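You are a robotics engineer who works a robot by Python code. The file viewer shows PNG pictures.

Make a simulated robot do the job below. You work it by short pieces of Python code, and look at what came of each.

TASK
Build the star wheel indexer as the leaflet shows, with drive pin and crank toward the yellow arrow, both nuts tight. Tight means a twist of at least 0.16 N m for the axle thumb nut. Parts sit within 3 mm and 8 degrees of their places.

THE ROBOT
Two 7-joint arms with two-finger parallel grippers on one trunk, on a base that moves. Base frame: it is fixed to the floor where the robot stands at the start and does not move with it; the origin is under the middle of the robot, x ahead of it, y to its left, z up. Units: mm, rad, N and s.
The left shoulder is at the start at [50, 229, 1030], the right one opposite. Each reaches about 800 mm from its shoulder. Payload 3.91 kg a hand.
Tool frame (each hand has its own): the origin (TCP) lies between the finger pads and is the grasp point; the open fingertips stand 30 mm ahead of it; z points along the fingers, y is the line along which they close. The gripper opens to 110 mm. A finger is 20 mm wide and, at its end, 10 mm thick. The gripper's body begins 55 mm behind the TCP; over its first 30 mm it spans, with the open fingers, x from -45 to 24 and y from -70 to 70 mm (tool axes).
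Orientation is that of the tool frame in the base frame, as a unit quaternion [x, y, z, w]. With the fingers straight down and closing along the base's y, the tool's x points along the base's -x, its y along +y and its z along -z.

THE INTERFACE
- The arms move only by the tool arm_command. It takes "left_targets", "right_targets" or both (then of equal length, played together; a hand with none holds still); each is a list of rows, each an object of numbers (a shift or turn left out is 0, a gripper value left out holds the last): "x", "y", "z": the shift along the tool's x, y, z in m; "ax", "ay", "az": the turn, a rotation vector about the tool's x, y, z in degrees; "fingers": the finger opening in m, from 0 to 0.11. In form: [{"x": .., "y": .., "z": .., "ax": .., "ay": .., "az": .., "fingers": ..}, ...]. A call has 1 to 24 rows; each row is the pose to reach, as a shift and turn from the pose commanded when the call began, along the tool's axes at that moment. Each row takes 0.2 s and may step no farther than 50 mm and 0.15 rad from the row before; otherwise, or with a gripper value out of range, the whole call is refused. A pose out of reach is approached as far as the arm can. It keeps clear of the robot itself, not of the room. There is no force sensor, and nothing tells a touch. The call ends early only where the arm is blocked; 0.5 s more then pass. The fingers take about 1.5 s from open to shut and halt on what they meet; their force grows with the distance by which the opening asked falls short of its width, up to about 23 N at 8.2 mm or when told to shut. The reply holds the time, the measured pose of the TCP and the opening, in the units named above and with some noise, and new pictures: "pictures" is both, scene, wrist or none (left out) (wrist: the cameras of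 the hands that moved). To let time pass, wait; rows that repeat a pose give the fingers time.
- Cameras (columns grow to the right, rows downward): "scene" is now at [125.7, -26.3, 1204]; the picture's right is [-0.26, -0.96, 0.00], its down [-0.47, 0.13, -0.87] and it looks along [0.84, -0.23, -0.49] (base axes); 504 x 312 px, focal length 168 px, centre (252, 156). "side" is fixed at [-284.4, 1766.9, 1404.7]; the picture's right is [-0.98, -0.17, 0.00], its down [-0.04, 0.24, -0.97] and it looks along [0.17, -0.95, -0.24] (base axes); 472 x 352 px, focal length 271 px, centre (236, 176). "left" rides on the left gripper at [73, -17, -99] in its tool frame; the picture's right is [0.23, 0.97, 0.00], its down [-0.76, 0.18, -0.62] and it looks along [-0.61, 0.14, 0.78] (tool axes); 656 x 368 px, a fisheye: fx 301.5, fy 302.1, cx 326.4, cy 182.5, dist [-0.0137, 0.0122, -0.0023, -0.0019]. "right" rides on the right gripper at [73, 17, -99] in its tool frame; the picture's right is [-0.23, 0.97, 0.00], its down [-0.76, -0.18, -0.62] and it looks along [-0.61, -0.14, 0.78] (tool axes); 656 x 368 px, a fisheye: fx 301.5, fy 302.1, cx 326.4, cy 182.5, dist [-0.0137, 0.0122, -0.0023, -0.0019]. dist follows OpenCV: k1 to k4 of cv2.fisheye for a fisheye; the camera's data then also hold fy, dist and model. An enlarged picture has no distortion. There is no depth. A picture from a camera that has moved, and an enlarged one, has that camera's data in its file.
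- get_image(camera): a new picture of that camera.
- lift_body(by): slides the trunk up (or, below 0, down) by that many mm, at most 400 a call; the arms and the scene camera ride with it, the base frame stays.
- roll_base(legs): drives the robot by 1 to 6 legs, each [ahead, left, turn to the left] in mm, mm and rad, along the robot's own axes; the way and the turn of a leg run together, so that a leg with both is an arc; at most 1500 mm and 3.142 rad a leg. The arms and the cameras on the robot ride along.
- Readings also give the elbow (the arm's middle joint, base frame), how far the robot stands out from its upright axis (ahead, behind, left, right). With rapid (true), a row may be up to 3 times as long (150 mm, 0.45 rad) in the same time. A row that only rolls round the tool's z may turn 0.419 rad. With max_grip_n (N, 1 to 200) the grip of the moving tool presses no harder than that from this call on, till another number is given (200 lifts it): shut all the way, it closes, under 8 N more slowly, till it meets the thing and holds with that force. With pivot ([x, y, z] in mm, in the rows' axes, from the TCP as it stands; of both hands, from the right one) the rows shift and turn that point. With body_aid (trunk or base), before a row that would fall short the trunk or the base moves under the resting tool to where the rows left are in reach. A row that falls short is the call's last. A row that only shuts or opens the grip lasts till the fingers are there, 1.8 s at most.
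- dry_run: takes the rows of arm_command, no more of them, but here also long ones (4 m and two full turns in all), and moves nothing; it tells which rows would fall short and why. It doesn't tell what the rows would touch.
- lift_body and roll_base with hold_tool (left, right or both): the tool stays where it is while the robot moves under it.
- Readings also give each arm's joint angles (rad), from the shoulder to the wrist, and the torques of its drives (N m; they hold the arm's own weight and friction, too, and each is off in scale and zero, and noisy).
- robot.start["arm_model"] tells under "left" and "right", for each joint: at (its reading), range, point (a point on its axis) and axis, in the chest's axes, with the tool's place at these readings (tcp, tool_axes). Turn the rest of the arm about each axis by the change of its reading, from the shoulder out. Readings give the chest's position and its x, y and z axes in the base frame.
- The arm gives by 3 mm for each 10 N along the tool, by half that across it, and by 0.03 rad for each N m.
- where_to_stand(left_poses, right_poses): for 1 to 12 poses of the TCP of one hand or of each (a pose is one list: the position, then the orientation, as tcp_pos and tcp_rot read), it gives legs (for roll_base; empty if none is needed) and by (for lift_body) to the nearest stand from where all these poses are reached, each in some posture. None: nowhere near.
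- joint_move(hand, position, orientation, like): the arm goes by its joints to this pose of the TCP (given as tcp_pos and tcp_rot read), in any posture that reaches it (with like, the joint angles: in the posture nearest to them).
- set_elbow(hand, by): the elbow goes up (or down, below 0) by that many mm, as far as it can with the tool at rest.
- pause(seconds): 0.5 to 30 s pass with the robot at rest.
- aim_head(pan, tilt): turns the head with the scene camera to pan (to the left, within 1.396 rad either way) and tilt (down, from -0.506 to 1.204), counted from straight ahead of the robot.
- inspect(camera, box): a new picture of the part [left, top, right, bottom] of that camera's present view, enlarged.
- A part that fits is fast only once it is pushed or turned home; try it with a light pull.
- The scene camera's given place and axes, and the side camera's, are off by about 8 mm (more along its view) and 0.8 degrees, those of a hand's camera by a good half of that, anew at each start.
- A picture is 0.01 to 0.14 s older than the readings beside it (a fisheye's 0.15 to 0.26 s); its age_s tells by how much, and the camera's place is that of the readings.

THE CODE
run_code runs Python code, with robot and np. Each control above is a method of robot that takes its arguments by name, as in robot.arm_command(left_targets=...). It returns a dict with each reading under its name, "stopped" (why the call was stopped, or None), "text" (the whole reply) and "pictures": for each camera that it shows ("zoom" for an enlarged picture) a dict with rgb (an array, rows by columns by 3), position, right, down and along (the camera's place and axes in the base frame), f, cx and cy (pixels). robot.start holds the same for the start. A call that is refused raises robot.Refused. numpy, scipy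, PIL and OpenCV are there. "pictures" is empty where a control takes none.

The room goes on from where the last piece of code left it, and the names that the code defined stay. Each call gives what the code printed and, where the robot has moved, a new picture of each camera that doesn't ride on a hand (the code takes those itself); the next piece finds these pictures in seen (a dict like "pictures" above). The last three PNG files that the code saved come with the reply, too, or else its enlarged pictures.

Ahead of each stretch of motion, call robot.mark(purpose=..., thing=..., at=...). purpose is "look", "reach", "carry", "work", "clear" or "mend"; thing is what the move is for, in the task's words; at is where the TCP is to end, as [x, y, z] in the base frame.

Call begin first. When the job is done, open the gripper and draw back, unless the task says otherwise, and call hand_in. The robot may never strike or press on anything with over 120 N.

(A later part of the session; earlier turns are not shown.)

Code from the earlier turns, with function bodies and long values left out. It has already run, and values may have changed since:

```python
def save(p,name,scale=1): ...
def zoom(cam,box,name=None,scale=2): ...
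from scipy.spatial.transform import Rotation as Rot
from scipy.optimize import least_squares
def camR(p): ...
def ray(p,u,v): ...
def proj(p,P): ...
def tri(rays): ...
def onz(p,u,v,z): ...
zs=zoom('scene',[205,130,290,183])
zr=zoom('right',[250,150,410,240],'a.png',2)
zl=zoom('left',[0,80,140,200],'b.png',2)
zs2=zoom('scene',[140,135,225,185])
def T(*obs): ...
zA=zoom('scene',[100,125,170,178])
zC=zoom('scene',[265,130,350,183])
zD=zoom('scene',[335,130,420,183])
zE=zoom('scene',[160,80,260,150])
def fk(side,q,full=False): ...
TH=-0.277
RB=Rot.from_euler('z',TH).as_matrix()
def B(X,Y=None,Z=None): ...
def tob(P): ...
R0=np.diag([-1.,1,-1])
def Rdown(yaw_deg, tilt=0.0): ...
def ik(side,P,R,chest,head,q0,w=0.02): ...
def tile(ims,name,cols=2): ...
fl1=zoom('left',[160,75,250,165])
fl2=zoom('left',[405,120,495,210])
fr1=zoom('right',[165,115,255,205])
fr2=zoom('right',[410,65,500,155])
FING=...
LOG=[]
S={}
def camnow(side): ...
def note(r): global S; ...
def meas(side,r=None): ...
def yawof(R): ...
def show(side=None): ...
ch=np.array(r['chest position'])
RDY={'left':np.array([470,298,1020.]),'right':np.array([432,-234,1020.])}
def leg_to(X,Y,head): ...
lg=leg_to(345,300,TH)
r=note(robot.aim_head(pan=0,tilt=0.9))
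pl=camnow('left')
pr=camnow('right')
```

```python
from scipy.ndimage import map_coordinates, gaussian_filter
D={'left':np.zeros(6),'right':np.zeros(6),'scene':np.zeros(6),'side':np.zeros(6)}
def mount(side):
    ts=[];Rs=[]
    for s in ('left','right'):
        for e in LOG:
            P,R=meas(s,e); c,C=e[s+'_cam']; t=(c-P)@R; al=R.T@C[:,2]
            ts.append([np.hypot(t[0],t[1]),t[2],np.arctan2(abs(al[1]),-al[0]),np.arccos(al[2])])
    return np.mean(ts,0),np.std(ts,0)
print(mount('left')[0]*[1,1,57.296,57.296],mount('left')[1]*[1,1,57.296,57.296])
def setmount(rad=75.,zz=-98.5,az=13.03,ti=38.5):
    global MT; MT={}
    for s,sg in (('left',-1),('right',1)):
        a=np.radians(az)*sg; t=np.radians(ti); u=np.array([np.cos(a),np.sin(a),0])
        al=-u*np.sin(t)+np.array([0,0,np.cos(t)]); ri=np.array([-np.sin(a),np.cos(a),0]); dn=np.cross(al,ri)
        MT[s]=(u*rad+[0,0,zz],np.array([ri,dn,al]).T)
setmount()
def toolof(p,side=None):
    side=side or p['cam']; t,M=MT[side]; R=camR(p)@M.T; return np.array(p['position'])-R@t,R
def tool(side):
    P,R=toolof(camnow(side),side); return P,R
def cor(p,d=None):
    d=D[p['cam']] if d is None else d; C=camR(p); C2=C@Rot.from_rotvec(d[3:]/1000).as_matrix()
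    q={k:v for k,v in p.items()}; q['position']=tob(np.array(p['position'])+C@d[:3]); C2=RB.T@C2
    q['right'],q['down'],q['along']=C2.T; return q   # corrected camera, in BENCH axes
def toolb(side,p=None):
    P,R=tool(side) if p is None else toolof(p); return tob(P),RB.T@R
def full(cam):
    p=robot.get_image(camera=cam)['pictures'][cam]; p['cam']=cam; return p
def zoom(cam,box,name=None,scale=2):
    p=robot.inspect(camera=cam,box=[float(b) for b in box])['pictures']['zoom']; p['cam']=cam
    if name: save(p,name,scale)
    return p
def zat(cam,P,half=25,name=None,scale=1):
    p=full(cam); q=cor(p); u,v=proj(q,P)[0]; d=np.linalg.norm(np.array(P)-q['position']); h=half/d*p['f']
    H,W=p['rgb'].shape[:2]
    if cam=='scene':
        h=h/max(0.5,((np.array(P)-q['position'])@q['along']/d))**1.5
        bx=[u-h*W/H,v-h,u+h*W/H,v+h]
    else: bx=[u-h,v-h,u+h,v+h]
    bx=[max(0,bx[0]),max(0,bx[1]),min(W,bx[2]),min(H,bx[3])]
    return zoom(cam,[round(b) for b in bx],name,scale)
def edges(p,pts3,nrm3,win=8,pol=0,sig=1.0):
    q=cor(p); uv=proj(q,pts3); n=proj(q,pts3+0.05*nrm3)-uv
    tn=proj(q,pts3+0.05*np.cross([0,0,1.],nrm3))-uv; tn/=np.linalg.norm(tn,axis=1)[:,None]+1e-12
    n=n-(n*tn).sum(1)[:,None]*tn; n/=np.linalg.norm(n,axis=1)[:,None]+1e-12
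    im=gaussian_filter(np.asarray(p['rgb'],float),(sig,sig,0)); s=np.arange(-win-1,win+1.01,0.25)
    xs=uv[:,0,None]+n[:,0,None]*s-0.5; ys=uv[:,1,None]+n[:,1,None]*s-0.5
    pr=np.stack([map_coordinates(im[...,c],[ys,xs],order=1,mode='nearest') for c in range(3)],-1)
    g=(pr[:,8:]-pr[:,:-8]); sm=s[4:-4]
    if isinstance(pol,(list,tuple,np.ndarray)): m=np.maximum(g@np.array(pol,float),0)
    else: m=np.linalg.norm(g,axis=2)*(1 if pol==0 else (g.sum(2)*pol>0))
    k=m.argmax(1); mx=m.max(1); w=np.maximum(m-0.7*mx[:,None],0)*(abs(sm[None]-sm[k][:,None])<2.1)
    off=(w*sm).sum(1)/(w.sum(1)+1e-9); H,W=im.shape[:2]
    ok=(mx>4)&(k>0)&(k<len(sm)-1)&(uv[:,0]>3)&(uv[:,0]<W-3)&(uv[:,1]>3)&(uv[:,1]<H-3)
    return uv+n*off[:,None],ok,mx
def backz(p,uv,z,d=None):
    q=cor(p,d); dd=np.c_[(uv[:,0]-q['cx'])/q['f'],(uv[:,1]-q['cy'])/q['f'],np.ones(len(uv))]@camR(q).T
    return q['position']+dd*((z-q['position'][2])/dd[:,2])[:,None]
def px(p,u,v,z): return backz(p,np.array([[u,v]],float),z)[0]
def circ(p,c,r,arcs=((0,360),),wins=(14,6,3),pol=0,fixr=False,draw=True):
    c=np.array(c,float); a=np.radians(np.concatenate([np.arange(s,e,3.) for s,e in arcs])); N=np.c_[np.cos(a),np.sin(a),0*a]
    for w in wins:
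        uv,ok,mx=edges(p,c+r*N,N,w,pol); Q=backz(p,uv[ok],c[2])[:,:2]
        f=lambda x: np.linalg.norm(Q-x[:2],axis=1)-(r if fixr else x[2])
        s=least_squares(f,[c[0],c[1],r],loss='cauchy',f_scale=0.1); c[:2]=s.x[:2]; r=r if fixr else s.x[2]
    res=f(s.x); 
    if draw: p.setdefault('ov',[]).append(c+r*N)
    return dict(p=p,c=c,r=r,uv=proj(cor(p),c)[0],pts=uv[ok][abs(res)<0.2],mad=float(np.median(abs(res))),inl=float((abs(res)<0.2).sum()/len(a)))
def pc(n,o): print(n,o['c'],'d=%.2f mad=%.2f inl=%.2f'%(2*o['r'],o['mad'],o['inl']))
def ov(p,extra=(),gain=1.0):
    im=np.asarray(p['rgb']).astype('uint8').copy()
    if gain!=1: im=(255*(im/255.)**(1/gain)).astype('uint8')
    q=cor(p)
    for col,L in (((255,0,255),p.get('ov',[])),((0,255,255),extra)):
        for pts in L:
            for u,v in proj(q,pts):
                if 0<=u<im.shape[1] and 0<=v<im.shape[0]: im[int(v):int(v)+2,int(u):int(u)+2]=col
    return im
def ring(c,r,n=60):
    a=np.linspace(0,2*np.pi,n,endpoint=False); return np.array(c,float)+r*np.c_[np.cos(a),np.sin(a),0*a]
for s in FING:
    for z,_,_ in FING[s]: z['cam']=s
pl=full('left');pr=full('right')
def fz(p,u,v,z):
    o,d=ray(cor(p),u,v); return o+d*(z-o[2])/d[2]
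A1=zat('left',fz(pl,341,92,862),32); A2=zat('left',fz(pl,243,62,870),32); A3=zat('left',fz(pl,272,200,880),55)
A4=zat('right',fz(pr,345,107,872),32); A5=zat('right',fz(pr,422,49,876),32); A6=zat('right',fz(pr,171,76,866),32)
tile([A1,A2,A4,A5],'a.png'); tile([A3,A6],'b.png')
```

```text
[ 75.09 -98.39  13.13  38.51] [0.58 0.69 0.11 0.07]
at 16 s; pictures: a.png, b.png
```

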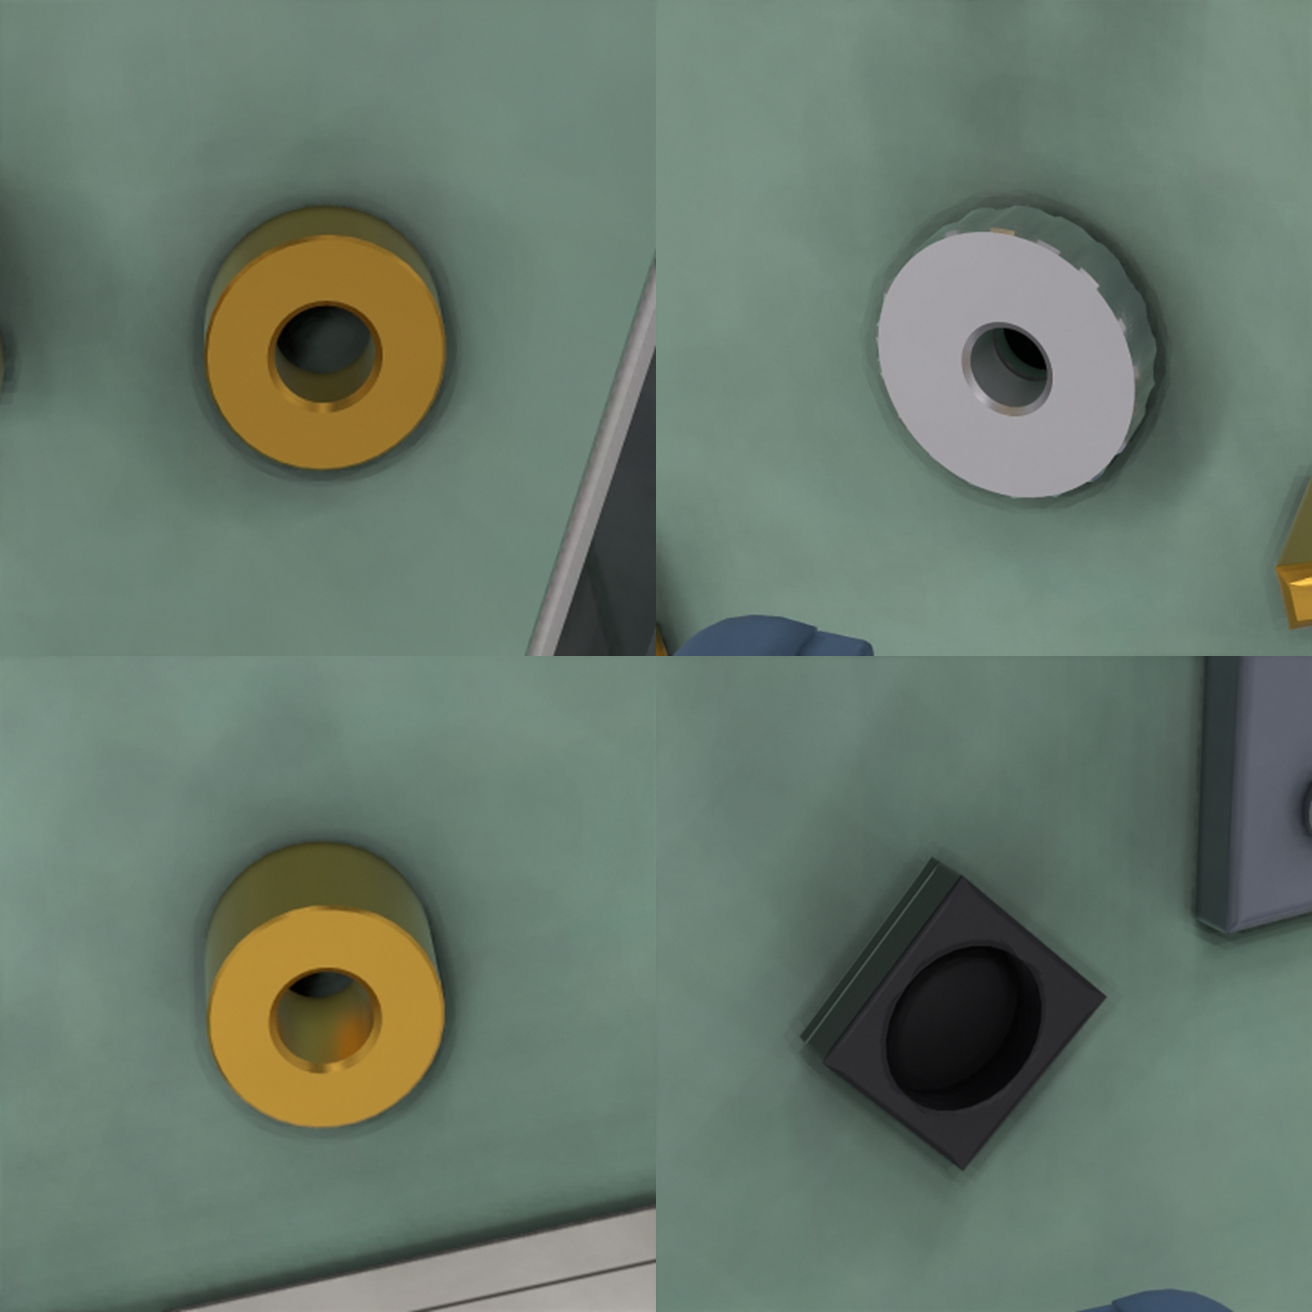

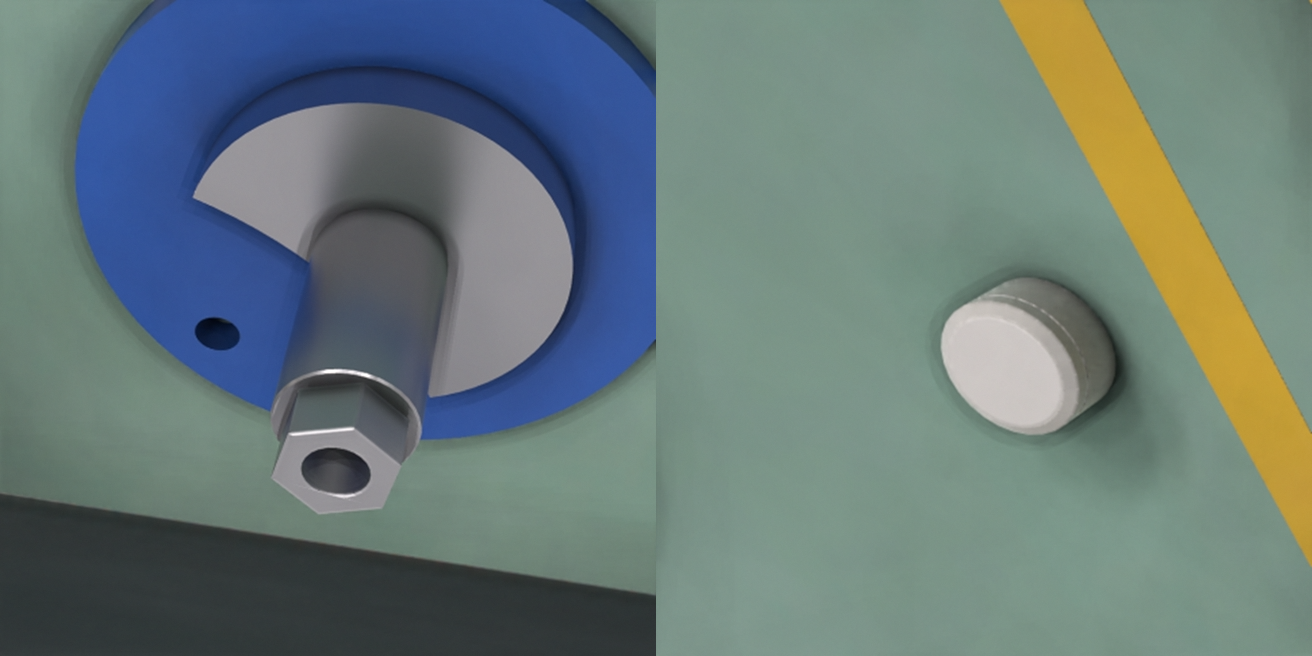

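```python
setmount(75.05,-98.45,13.1,38.5)
OBS=[]  # (name, pic, uv, sigma px)
FO=[]   # finger obs: pic, (x sign, y sign), width, uv
for s in FING:
    for z,(x,y),uv in FING[s]: FO.append((z,(np.sign(x),np.sign(y)),110.,np.array(uv,float)))
def slim(p): return {k:v for k,v in p.items() if k not in('rgb','ov')}
def ob(name,p,u,v=None,sg=1.0):
    uv=np.array(u if v is None else [u,v],float); OBS.append((name,slim(p),uv,sg))
PT={}; FG=np.array([10,0.8,30.])
def ba(verbose=True,cams=('left','right','scene')):
    global FG
    names=sorted({o[0] for o in OBS}); use=[]
    for n in names:
        os_=[o for o in OBS if o[0]==n and o[1]['cam'] in cams]
        cs=np.array([o[1]['position'] for o in os_])
        if len(os_)>1 and np.ptp(cs,axis=0).max()>15:
            use.append(n); PT[n]=tri([ray(cor(o[1]),*o[2]) for o in os_])[0]
    O=[o for o in OBS if o[0] in use and o[1]['cam'] in cams]; nc=len(cams)*6
    pre=[(use.index(o[0]),cams.index(o[1]['cam']),tob(o[1]['position']),RB.T@camR(o[1]),o[1]['f'],np.array([o[1]['cx'],o[1]['cy']]),o[2],o[3]) for o in O]
    def f(x):
        d=x[:nc].reshape(-1,6); fg=x[nc:nc+3]; P=x[nc+3:].reshape(-1,3); Rd=[Rot.from_rotvec(k[3:]/1000).as_matrix() for k in d]; r=[]
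        for i,c,pos,C,ff,cc,uv,sg in pre:
            v=((P[i]-pos)@C-d[c,:3])@Rd[c]; s=np.hypot(sg,ff*(0.3 if cams[c]=='scene' else 0.1)/v[2]); r+=list((cc+ff*v[:2]/v[2]-uv)/s)
        for z,(sx,sy),w,uv in FO:
            c=cams.index(z['cam']); t,M=MT[z['cam']]; v=((np.array([sx*fg[0],sy*(w/2+fg[1]),fg[2]])-t)@M-d[c,:3])@Rd[c]
            r+=list((np.array([z['cx'],z['cy']])+z['f']*v[:2]/v[2]-uv)/2.)
        for c,k in zip(cams,d): r+=list(k/(np.r_[[8]*3,[14]*3] if c in('scene','side') else np.r_[[4]*3,[8]*3]))
        r+=list((fg-[10,0.8,30])/[0.4,0.6,0.1]); return np.array(r)
    x0=np.r_[np.concatenate([D[c] for c in cams]),FG,np.ravel([PT[n] for n in use])]
    s=least_squares(f,x0,loss='soft_l1'); x=s.x; cov=np.linalg.inv(s.jac.T@s.jac); sd=np.sqrt(np.diag(cov))
    for i,c in enumerate(cams):
        D[c]=x[6*i:6*i+6].copy(); print(c,D[c],'+-',sd[6*i:6*i+6])
    FG=x[nc:nc+3].copy(); r=f(x); print('finger',FG,'rms',np.sqrt(np.mean(r**2)).round(2),'finger res',np.abs(r[2*len(O):2*len(O)+2*len(FO)]).max().round(1))
    for i,n in enumerate(use):
        PT[n]=x[nc+3+3*i:nc+6+3*i].copy()
        rs=[round(float(np.hypot(*r[2*j:2*j+2])),1) for j,o in enumerate(O) if o[0]==n]
        if verbose or max(rs)>2.5: print(' ',n,PT[n],'+-',sd[nc+3+3*i:nc+6+3*i],rs)
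ba()
o=circ(A1,px(A1,325,354,862),11.7,arcs=((-100,100),)); pc('short',o); ob('short',A1,o['uv'])
o=circ(A1,px(A1,325,354,862),5.6,wins=(5,3)); pc('short hole',o)
o=circ(A2,px(A2,351,368,870),4.6,wins=(5,3)); pc('nut1 hole',o); ob('nut1',A2,o['uv'])
o=circ(A4,px(A4,326,362,872),11.7,arcs=((-100,100),)); pc('tall',o); ob('tall',A4,o['uv'])
o=circ(A4,px(A4,326,362,872),5.6,wins=(5,3)); pc('tall hole',o)
ob('dpin',A3,217,333.5); ob('dtop',A3,336,471.5); ob('dlock',A3,193.5,198)
for i,uv in enumerate([(305,221),(450,341),(308,513),(169,405)]): ob('n1c%d'%i,A5,uv,sg=1.5)
A7=zat('right',fz(pr,468,29,866),25); A8=zat('right',fz(pr,278,128,876),32); A9=zat('right',fz(pr,360,178,880),50); A10=zat('left',fz(pl,324,14,865),30); A11=zat('left',fz(pl,162,82,857),40); A12=zat('right',fz(pr,260,45,862),55)
tile([ov(A1),ov(A4),A7,A8],'a.png'); tile([A9,A10,A11,A12],'b.png')
```

```text
left [-4.14 -0.02  3.44  1.4  -2.62 -2.48] +- [1.29 1.07 1.71 7.14 7.66 2.3 ]
right [-1.32  4.4   2.74 -1.87 -1.47  4.6 ] +- [1.21 1.15 1.71 7.5  7.08 2.31]
scene [ 0. -0.  0.  0. -0. -0.] +- [ 8.  8.  8. 14. 14. 14.]
finger [ 9.83  1.16 30.  ] rms 0.46 finger res 0.9
short [846.49 598.5  862.  ] d=25.16 mad=0.01 inl=1.00
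short hole [845.98 598.65 862.  ] d=11.22 mad=0.07 inl=0.71
nut1 hole [831.19 509.23 870.  ] d=9.12 mad=0.06 inl=0.73
tall [823.17  56.47 872.  ] d=25.29 mad=0.05 inl=1.00
tall hole [822.58  56.44 872.  ] d=11.06 mad=0.07 inl=0.75
at 16 s; pictures: a.png, b.png
```

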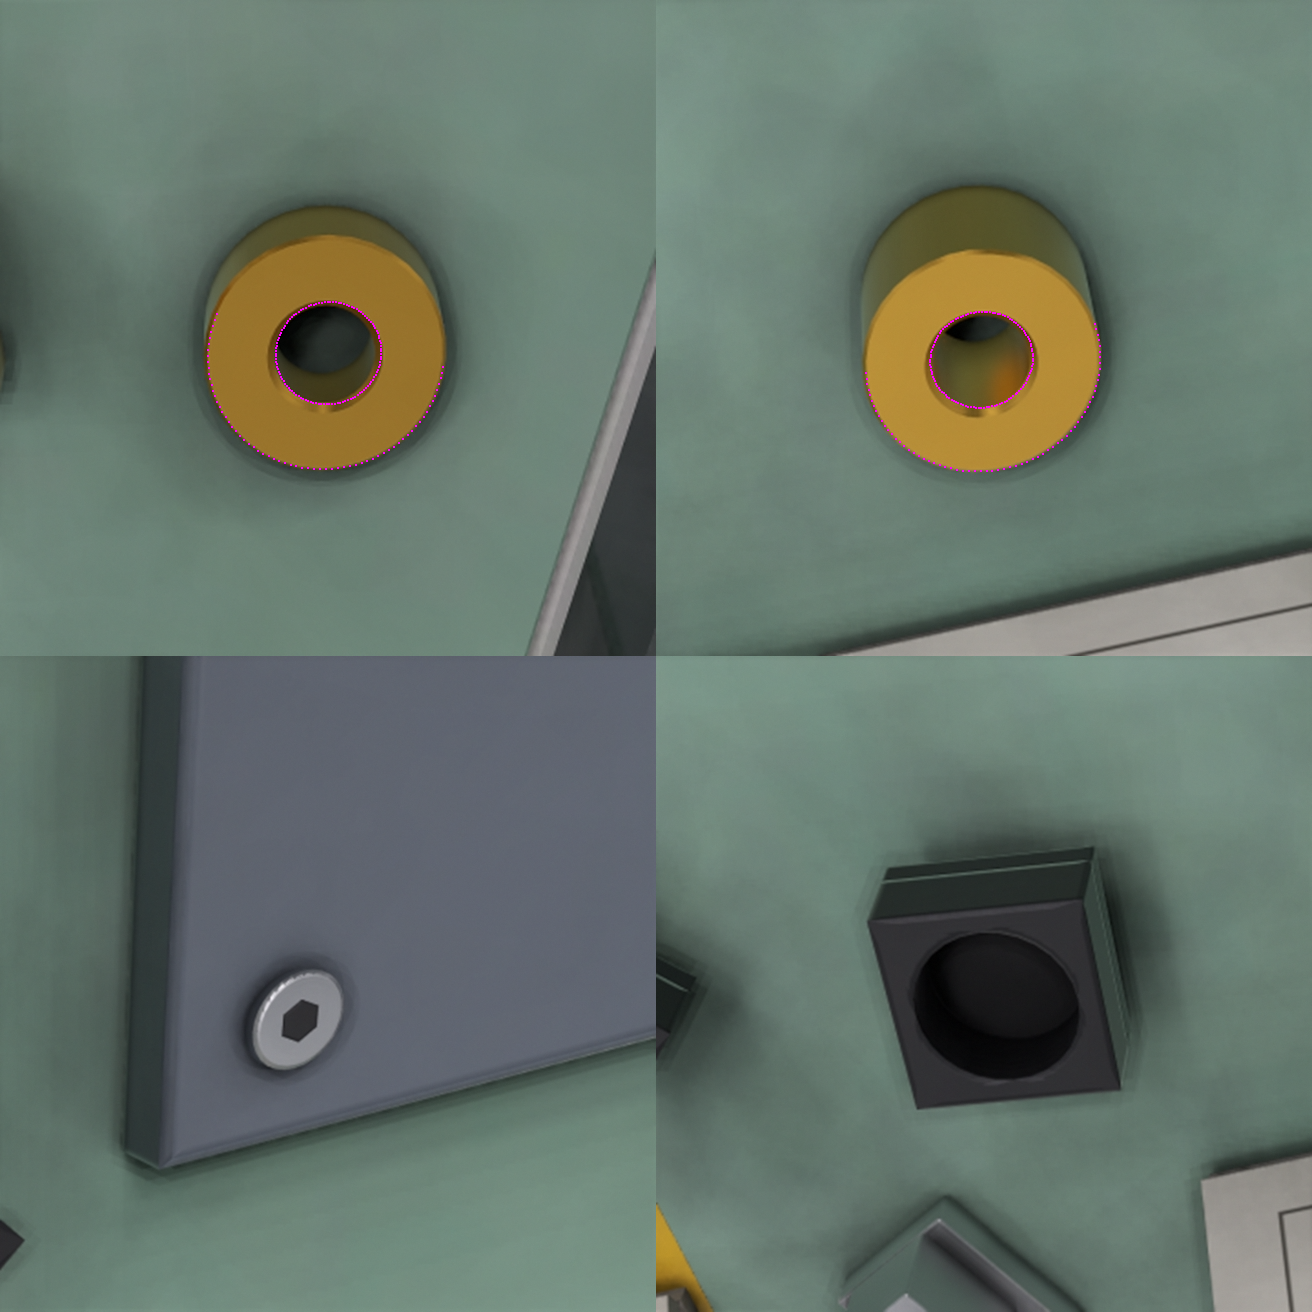

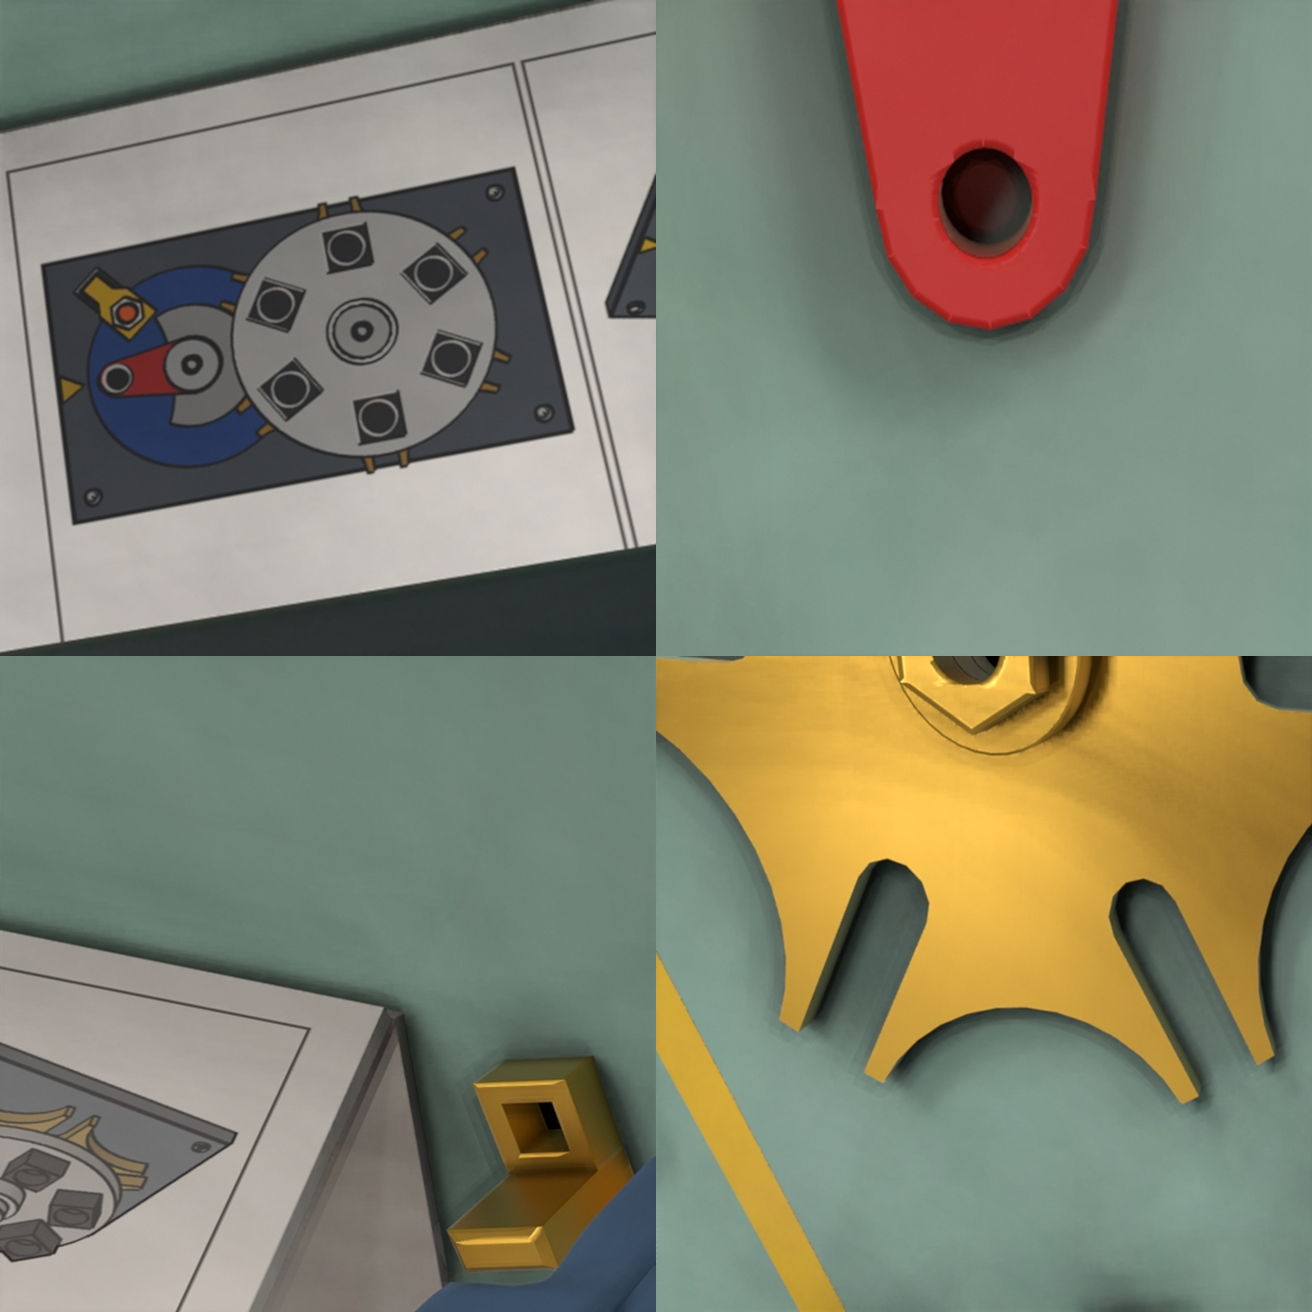

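```python
for z in (zs,zs2,zA,zC,zD,zE): z['cam']='scene'
zr['cam']='right'; zl['cam']='left'
ob('screwBR',A7,300,364.5)
for i,uv in enumerate([(212,264),(428,242),(465,433),(261,453)]): ob('n2c%d'%i,A8,uv,sg=1.5)
ob('lfBR',A9,8,172); ob('lfB4',A9,514,64); ob('lfBL',A11,310,373); ob('crankh',A10,331,197,2)
for n,p,u,v in (('short',zA,613,362),('nut1',zA,908,366),('tall',zs,622,308),('dpin',zA,1155,163),('screwBR',zs2,1253,353),('crankh',zA,547,483),('lfBR',zs,793,265),('lfBL',zs2,478,183),('screwBL',zs2,299,344),('screwFL',zA,846,772),('arrow',zs2,1183,491),('hub',zs,768,497),('red',zs,256,498),('dlock',zA,1093,183)):
    ob(n,p,u/3,v/3,1.0)
ob('arrow',zr,534,355.5,1); ob('hub',zr,220.5,360.5,1); ob('red',zr,440,373,1); ob('arrow',zl,373.5,600.5,1);ob('hub',zl,233.5,556.5,1); ob('red',zl,334,593,1)
S1=zoom('scene',[140,112,224,164],'a.png',3); S2=zoom('scene',[196,152,280,204],'b.png',3); S3=zoom('scene',[270,140,370,202],'c.png',3)
```

```text
at 16 s; pictures: a.png, b.png, c.png
```

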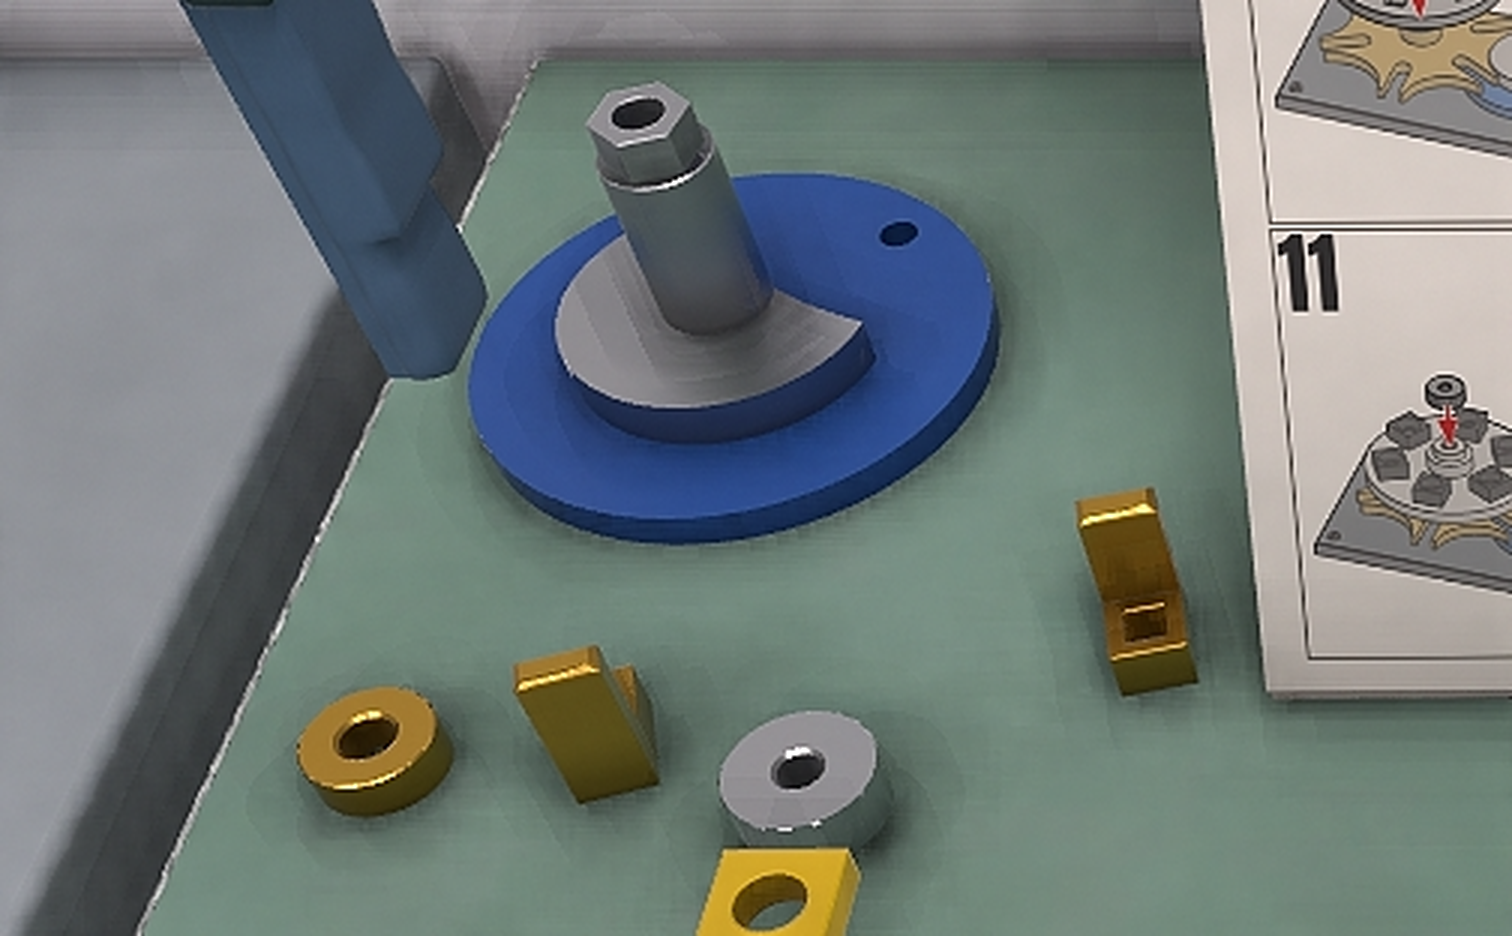

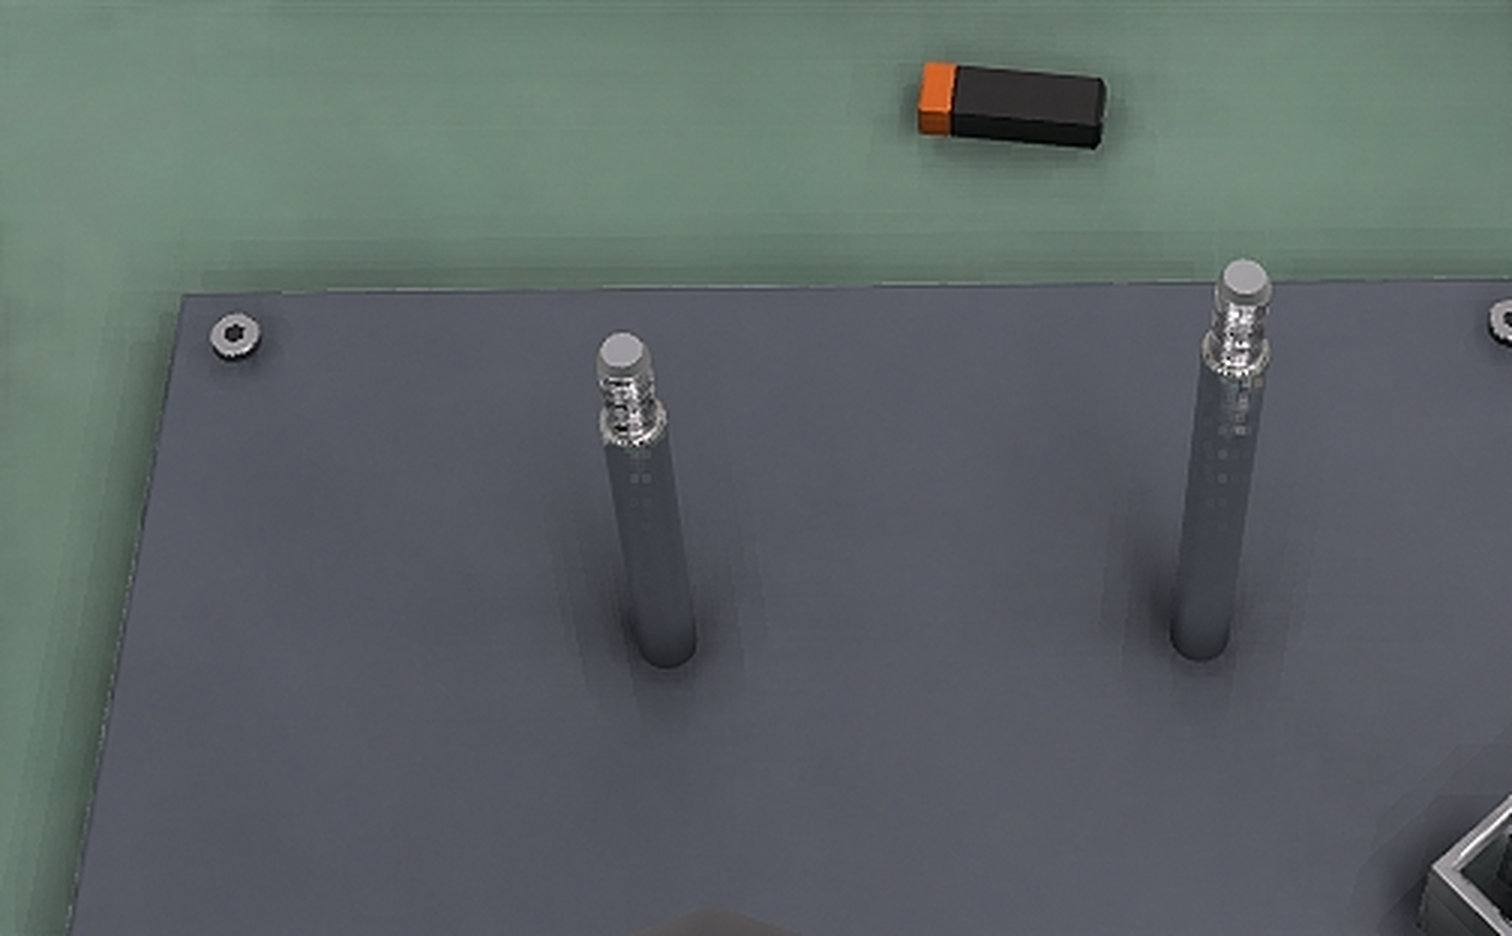

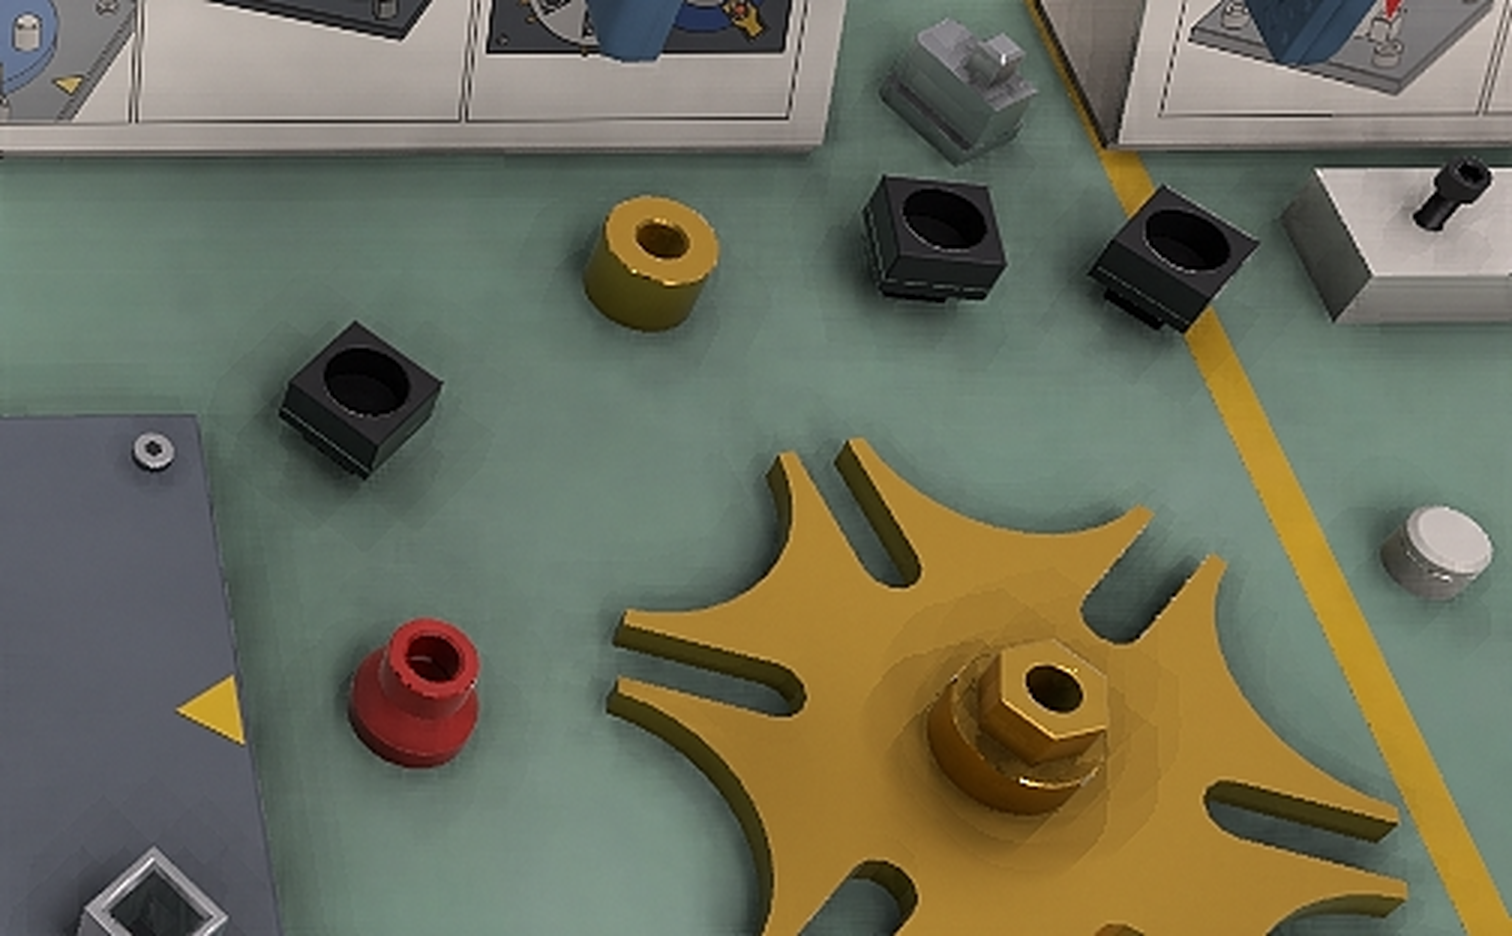

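```python
for n,p,u,v in (('short',S1,366,735),('nut1',S1,798,768),('dpin',S1,898,234),('dtop',S1,638,113),('dlock',S1,863,322),('lfBL',S1,1310,657),('screwBL',S2,235,333),('ax1',S2,622,350),('ax2',S2,1245,277),
   ('screwBR',S3,154,449),('arrow',S3,176,711),('red',S3,433,657),('hub',S3,1054,688),('tall',S3,663,237),('lfBR',S3,789,118),('lfB4',S3,466,121),('n1c0',S3,372,447),('n1c1',S3,289,381),('n1c2',S3,355,321),('n1c3',S3,443,383),('n2c2',S3,884,175),('n2c3',S3,987,183),('n2c0',S3,1005,263),('n2c1',S3,897,252),('ax1',zs2,432,121),('ax2',zs2,843,51)):
    ob(n,p,u/3,v/3,1.0)
ba()
```

```text
left [-3.35  0.34  2.41  2.56 -7.48 -3.67] +- [0.43 0.51 1.71 3.27 2.25 1.47]
right [-0.9   5.48  1.97  4.48 -3.91  3.2 ] +- [0.34 0.48 1.71 1.59 1.76 1.67]
scene [ 8.   -1.76 -5.45 10.13 10.04 -8.45] +- [1.07 2.07 1.4  3.58 1.27 1.64]
finger [ 9.88  1.53 30.  ] rms 0.36 finger res 1.0
  arrow [705.08 183.17 864.15] +- [1.21 0.76 1.55] [0.6, 0.4, 0.8, 0.3]
  ax1 [704.42 331.54 952.37] +- [1.42 0.85 1.5 ] [0.2, 0.2]
  ax2 [704.65 241.5  969.62] +- [1.38 0.74 1.38] [0.1, 0.1]
  crankh [776.87 567.65 861.1 ] +- [0.84 0.31 1.8 ] [0.1, 0.2]
  dlock [956.87 522.45 870.3 ] +- [1.24 0.33 1.89] [0.1, 0.2, 0.3]
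  dpin [997.49 526.56 860.45] +- [1.42 0.37 1.95] [0.0, 0.2, 0.2]
  dtop [963.4  555.75 921.81] +- [1.77 0.28 2.13] [0.0, 0.0]
  hub [696.57  15.42 885.77] +- [1.11 0.76 1.31] [0.2, 0.3, 0.2, 0.5]
  lfB4 [866.25  91.47 862.69] +- [1.44 0.46 2.35] [0.0, 0.1]
  lfBL [864.88 414.52 863.08] +- [0.89 0.54 1.61] [0.1, 0.4, 0.4]
  lfBR [865.63  12.64 863.9 ] +- [1.19 0.48 1.98] [0.0, 0.3, 0.3]
  n1c0 [764.23 134.02 871.  ] +- [0.92 0.6  1.9 ] [0.1, 0.5]
  n1c1 [781.13 150.13 872.97] +- [0.95 0.65 1.87] [0.1, 0.4]
  n1c2 [797.37 132.84 873.24] +- [1.   0.6  1.95] [0.1, 0.4]
  n1c3 [779.97 116.5  873.52] +- [0.94 0.54 1.94] [0.1, 0.4]
  n2c0 [811.28 -18.34 874.99] +- [1.4  1.1  3.12] [0.1, 0.4]
  n2c1 [814.6    5.38 874.87] +- [1.37 0.77 2.94] [0.1, 0.5]
  n2c2 [837.89   1.96 875.37] +- [1.7  0.86 3.15] [0.1, 0.4]
  n2c3 [834.52 -21.5  875.77] +- [1.82 1.26 3.44] [0.1, 0.3]
  nut1 [831.62 507.82 867.97] +- [0.86 0.36 1.76] [0.2, 0.9, 0.4]
  red [710.5  132.11 875.16] +- [1.18 0.74 1.47] [0.6, 0.5, 0.3, 0.3]
  screwBL [766.55 413.19 865.52] +- [1.54 1.02 1.88] [0.3, 0.2]
  screwBR [768.72 180.32 865.13] +- [0.9  0.68 1.53] [0.1, 1.3, 0.5]
  short [846.72 598.05 860.94] +- [0.92 0.31 1.94] [0.0, 0.6, 0.3]
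  tall [822.72  56.37 870.8 ] +- [0.92 0.35 1.74] [0.0, 0.5, 0.2]
at 16 s; pictures: none, as the robot has not moved
```

```python
from scipy.spatial.transform import Slerp
def Rb(yaw=0.,tilt=0.,roll=0.): # bench-frame tool orientation
    return Rot.from_euler('z',yaw,degrees=True).as_matrix()@Rot.from_euler('y',-tilt,degrees=True).as_matrix()@Rot.from_euler('x',roll,degrees=True).as_matrix()@R0
def ypr(R):
    a=Rot.from_matrix(R@R0).as_euler('ZYX',degrees=True); return np.array([a[0],-a[1],a[2]])
CMD={}
def sync(*sides):
    for s in sides or ('left','right'): CMD[s]=toolb(s)
def st(*sides):
    for s in sides or ('left','right'):
        P,R=toolb(s); print(s,P,ypr(R),'cmd-act',(CMD[s][0]-P) if s in CMD else '','w',S[s+'_width'],'q',S[s+'_joint angles'],'tq',S[s+'_joint torques'])
def dense(start,wps,blend):
    Ps=[start[0]]+[np.array(w[0],float) for w in wps]; Rs=[start[1]]
    for w in wps: Rs.append(Rs[-1] if len(w)<2 or w[1] is None else w[1])
    n=len(Ps)-1; Ls=[max(np.linalg.norm(Ps[i+1]-Ps[i]),np.linalg.norm(Rot.from_matrix(Rs[i].T@Rs[i+1]).as_rotvec())*150,1e-3) for i in range(n)]
    sl=Slerp(np.arange(n+1),Rot.from_matrix(np.array(Rs))); Pa=np.array(Ps)
    lin=lambda u: np.array([np.interp(u,np.arange(n+1),Pa[:,k]) for k in range(3)]).T
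    u=np.linspace(0,n,n*400+1); P=lin(u)
    for i in range(1,n):
        a=min(blend/Ls[i-1],0.5); b=min(blend/Ls[i],0.5); m=(u>i-a)&(u<i+b)
        t=np.where(u[m]<i,0.5*(u[m]-(i-a))/a,0.5+0.5*(u[m]-i)/b)[:,None]
        P[m]=(1-t)**2*lin(i-a)+2*t*(1-t)*Pa[i]+t**2*lin(i+b)
    return P,sl(u)
def plan(side,wps,v=42.,w=0.13,blend=30.,n=None,vend=None):
    P,R=dense(CMD[side],wps,blend)
    ds=np.maximum(np.linalg.norm(np.diff(P,axis=0),axis=1)/v,(R[:-1].inv()*R[1:]).magnitude()/w); s=np.r_[0,np.cumsum(ds+1e-9)]; L=s[-1]
    need=int(np.ceil(L+(1.6 if L>1 else 0.6)))
    if n is None: return need
    k=np.arange(n)+0.5; vel=np.minimum(1,np.minimum(k/1.5,(n-k)/1.8)); t=np.cumsum(vel)/vel.sum()*L
    idx=np.clip(np.searchsorted(s,t-1e-9),0,len(s)-1); idx[-1]=len(s)-1
    return [(P[i],R[int(i)].as_matrix()) for i in idx]
def rows_of(side,poses,fing=None):
    P0,R0_=CMD[side]; out=[]
    for i,(P,R) in enumerate(poses):
        d=(P-P0)@R0_/1000; a=Rot.from_matrix(R0_.T@R).as_rotvec(degrees=True)
        row=dict(x=d[0],y=d[1],z=d[2],ax=a[0],ay=a[1],az=a[2]); row={k:float(v) for k,v in row.items()}
        if fing is not None:
            f,at=fing if isinstance(fing,tuple) else (fing,0)
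            if i>=int(at*len(poses)): row['fingers']=f/1000
        out.append(row)
    return out
def send(poses,fing={},dry=False,**kw):
    N=len(next(iter(poses.values())))
    for a in range(0,N,24):
        args={s+'_targets':rows_of(s,p[a:a+24],fing.get(s)) for s,p in poses.items()}
        if dry: print('dry:',robot.dry_run(**args)['text']); return
        r=note(robot.arm_command(**args,**kw))
        for s,p in poses.items(): CMD[s]=p[a:a+24][-1]
        if r['stopped'] or 'short' in r['text']: print(r['text']); return r
    return r
def go(left=None,right=None,fl=None,fr=None,v=42.,w=0.13,blend=30.,dry=False,check=True,**kw):
    W={s:x for s,x in (('left',left),('right',right)) if x is not None}
    n=max(plan(s,x,v,w,blend) for s,x in W.items())
    poses={s:plan(s,x,v,w,blend,n) for s,x in W.items()}
    if check and not dry and v>20:
        t=robot.dry_run(**{s+'_targets':rows_of(s,p[:24]) for s,p in poses.items()})['text']
        if not t.startswith('every row is in reach'): raise RuntimeError(t)
    return send(poses,{'left':fl,'right':fr},dry,**kw)
def grip(left=None,right=None,**kw):
    return note(robot.arm_command(**{s+'_targets':[dict(fingers=f/1000)] for s,f in (('left',left),('right',right)) if f is not None},**kw))
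def mark(purpose,thing,P): robot.mark(purpose=purpose,thing=thing,at=[float(x) for x in B(P)])
sync(); st()
mark('reach','short and tall bush',[846.7,598,915])
go(left=[([846.7,598,915],Rb(0))],right=[([822.7,56.4,925],Rb(0))],fl=35,fr=38); st()
```

```text
left [ 821.2   584.92 1020.17] [-1.01  0.2  -0.12] cmd-act [0. 0. 0.] w 109.9 q [1.693, 1.009, -1.634, 1.728, 1.641, -1.597, 0.714] tq [10.5, 0.58, 6.12, -1.07, 0.08, -0.03, 0.13]
right [ 776.03   52.21 1019.9 ] [-0.78  0.23 -0.21] cmd-act [0. 0. 0.] w 110.1 q [1.73, 0.948, -1.665, 1.92, 1.665, -1.571, 0.967] tq [10.83, -0.32, 7.34, -0.47, -0.05, -0.12, -0.11]
left [845.86 597.1  913.91] [-0.24  0.09 -0.18] cmd-act [0.84 0.9  1.09] w 34.8 q [1.534, 0.951, -1.742, 1.58, 1.548, -1.37, 0.642] tq [10.72, 2.24, 5.89, -0.35, -0.07, -0.12, 0.21]
right [821.75  55.44 925.71] [-0.23  0.09 -0.15] cmd-act [ 0.95  0.96 -0.71] w 37.9 q [1.573, 0.826, -1.756, 1.702, 1.545, -1.391, 0.867] tq [11.57, -0.29, 7.83, 0.4, -0.02, -0.08, -0.08]
at 18 s; pictures: scene, side
```

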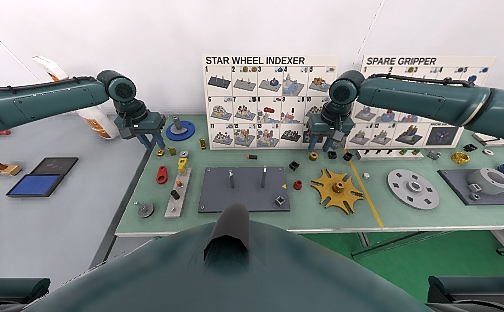

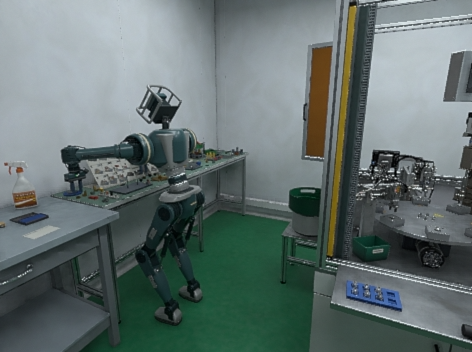

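```python
def tp(side,v):
    P,R=toolb(side); return P+R@np.array(v,float)
B1=zat('left',tp('left',[-5,0,42]),34); B2=zat('left',PT['nut1'],25); B3=zat('left',PT['lfBL']+[10,15,0],35)
B4=zat('right',tp('right',[-5,0,42]),36); B5=zat('right',(PT['n1c0']+PT['n1c2'])/2+[-5,20,0],40); B6=zat('right',(PT['n2c0']+PT['n2c2'])/2+[15,5,0],40)
def fpts(side):
    w=S[side+'_width']; return np.array([tp(side,[sx*FG[0],sy*(w/2+FG[1]),30]) for sy in(-1,1) for sx in (1,-1)])
allp=np.array(list(PT.values()))
tile([ov(B1,[fpts('left'),allp]),ov(B4,[fpts('right'),allp]),ov(B2,[allp]),ov(B3,[allp])],'a.png'); tile([ov(B5,[allp],1.5),ov(B6,[allp],1.5)],'b.png')
print(proj(cor(B1),fpts('left')),proj(cor(B4),fpts('right')))
```

```text
[[168.69 230.24]
 [135.44 404.48]
 [549.71 312.47]
 [487.8  474.55]] [[104.2  317.5 ]
 [159.58 471.87]
 [490.68 231.65]
 [517.28 399.05]]
at 18 s; pictures: a.png, b.png
```

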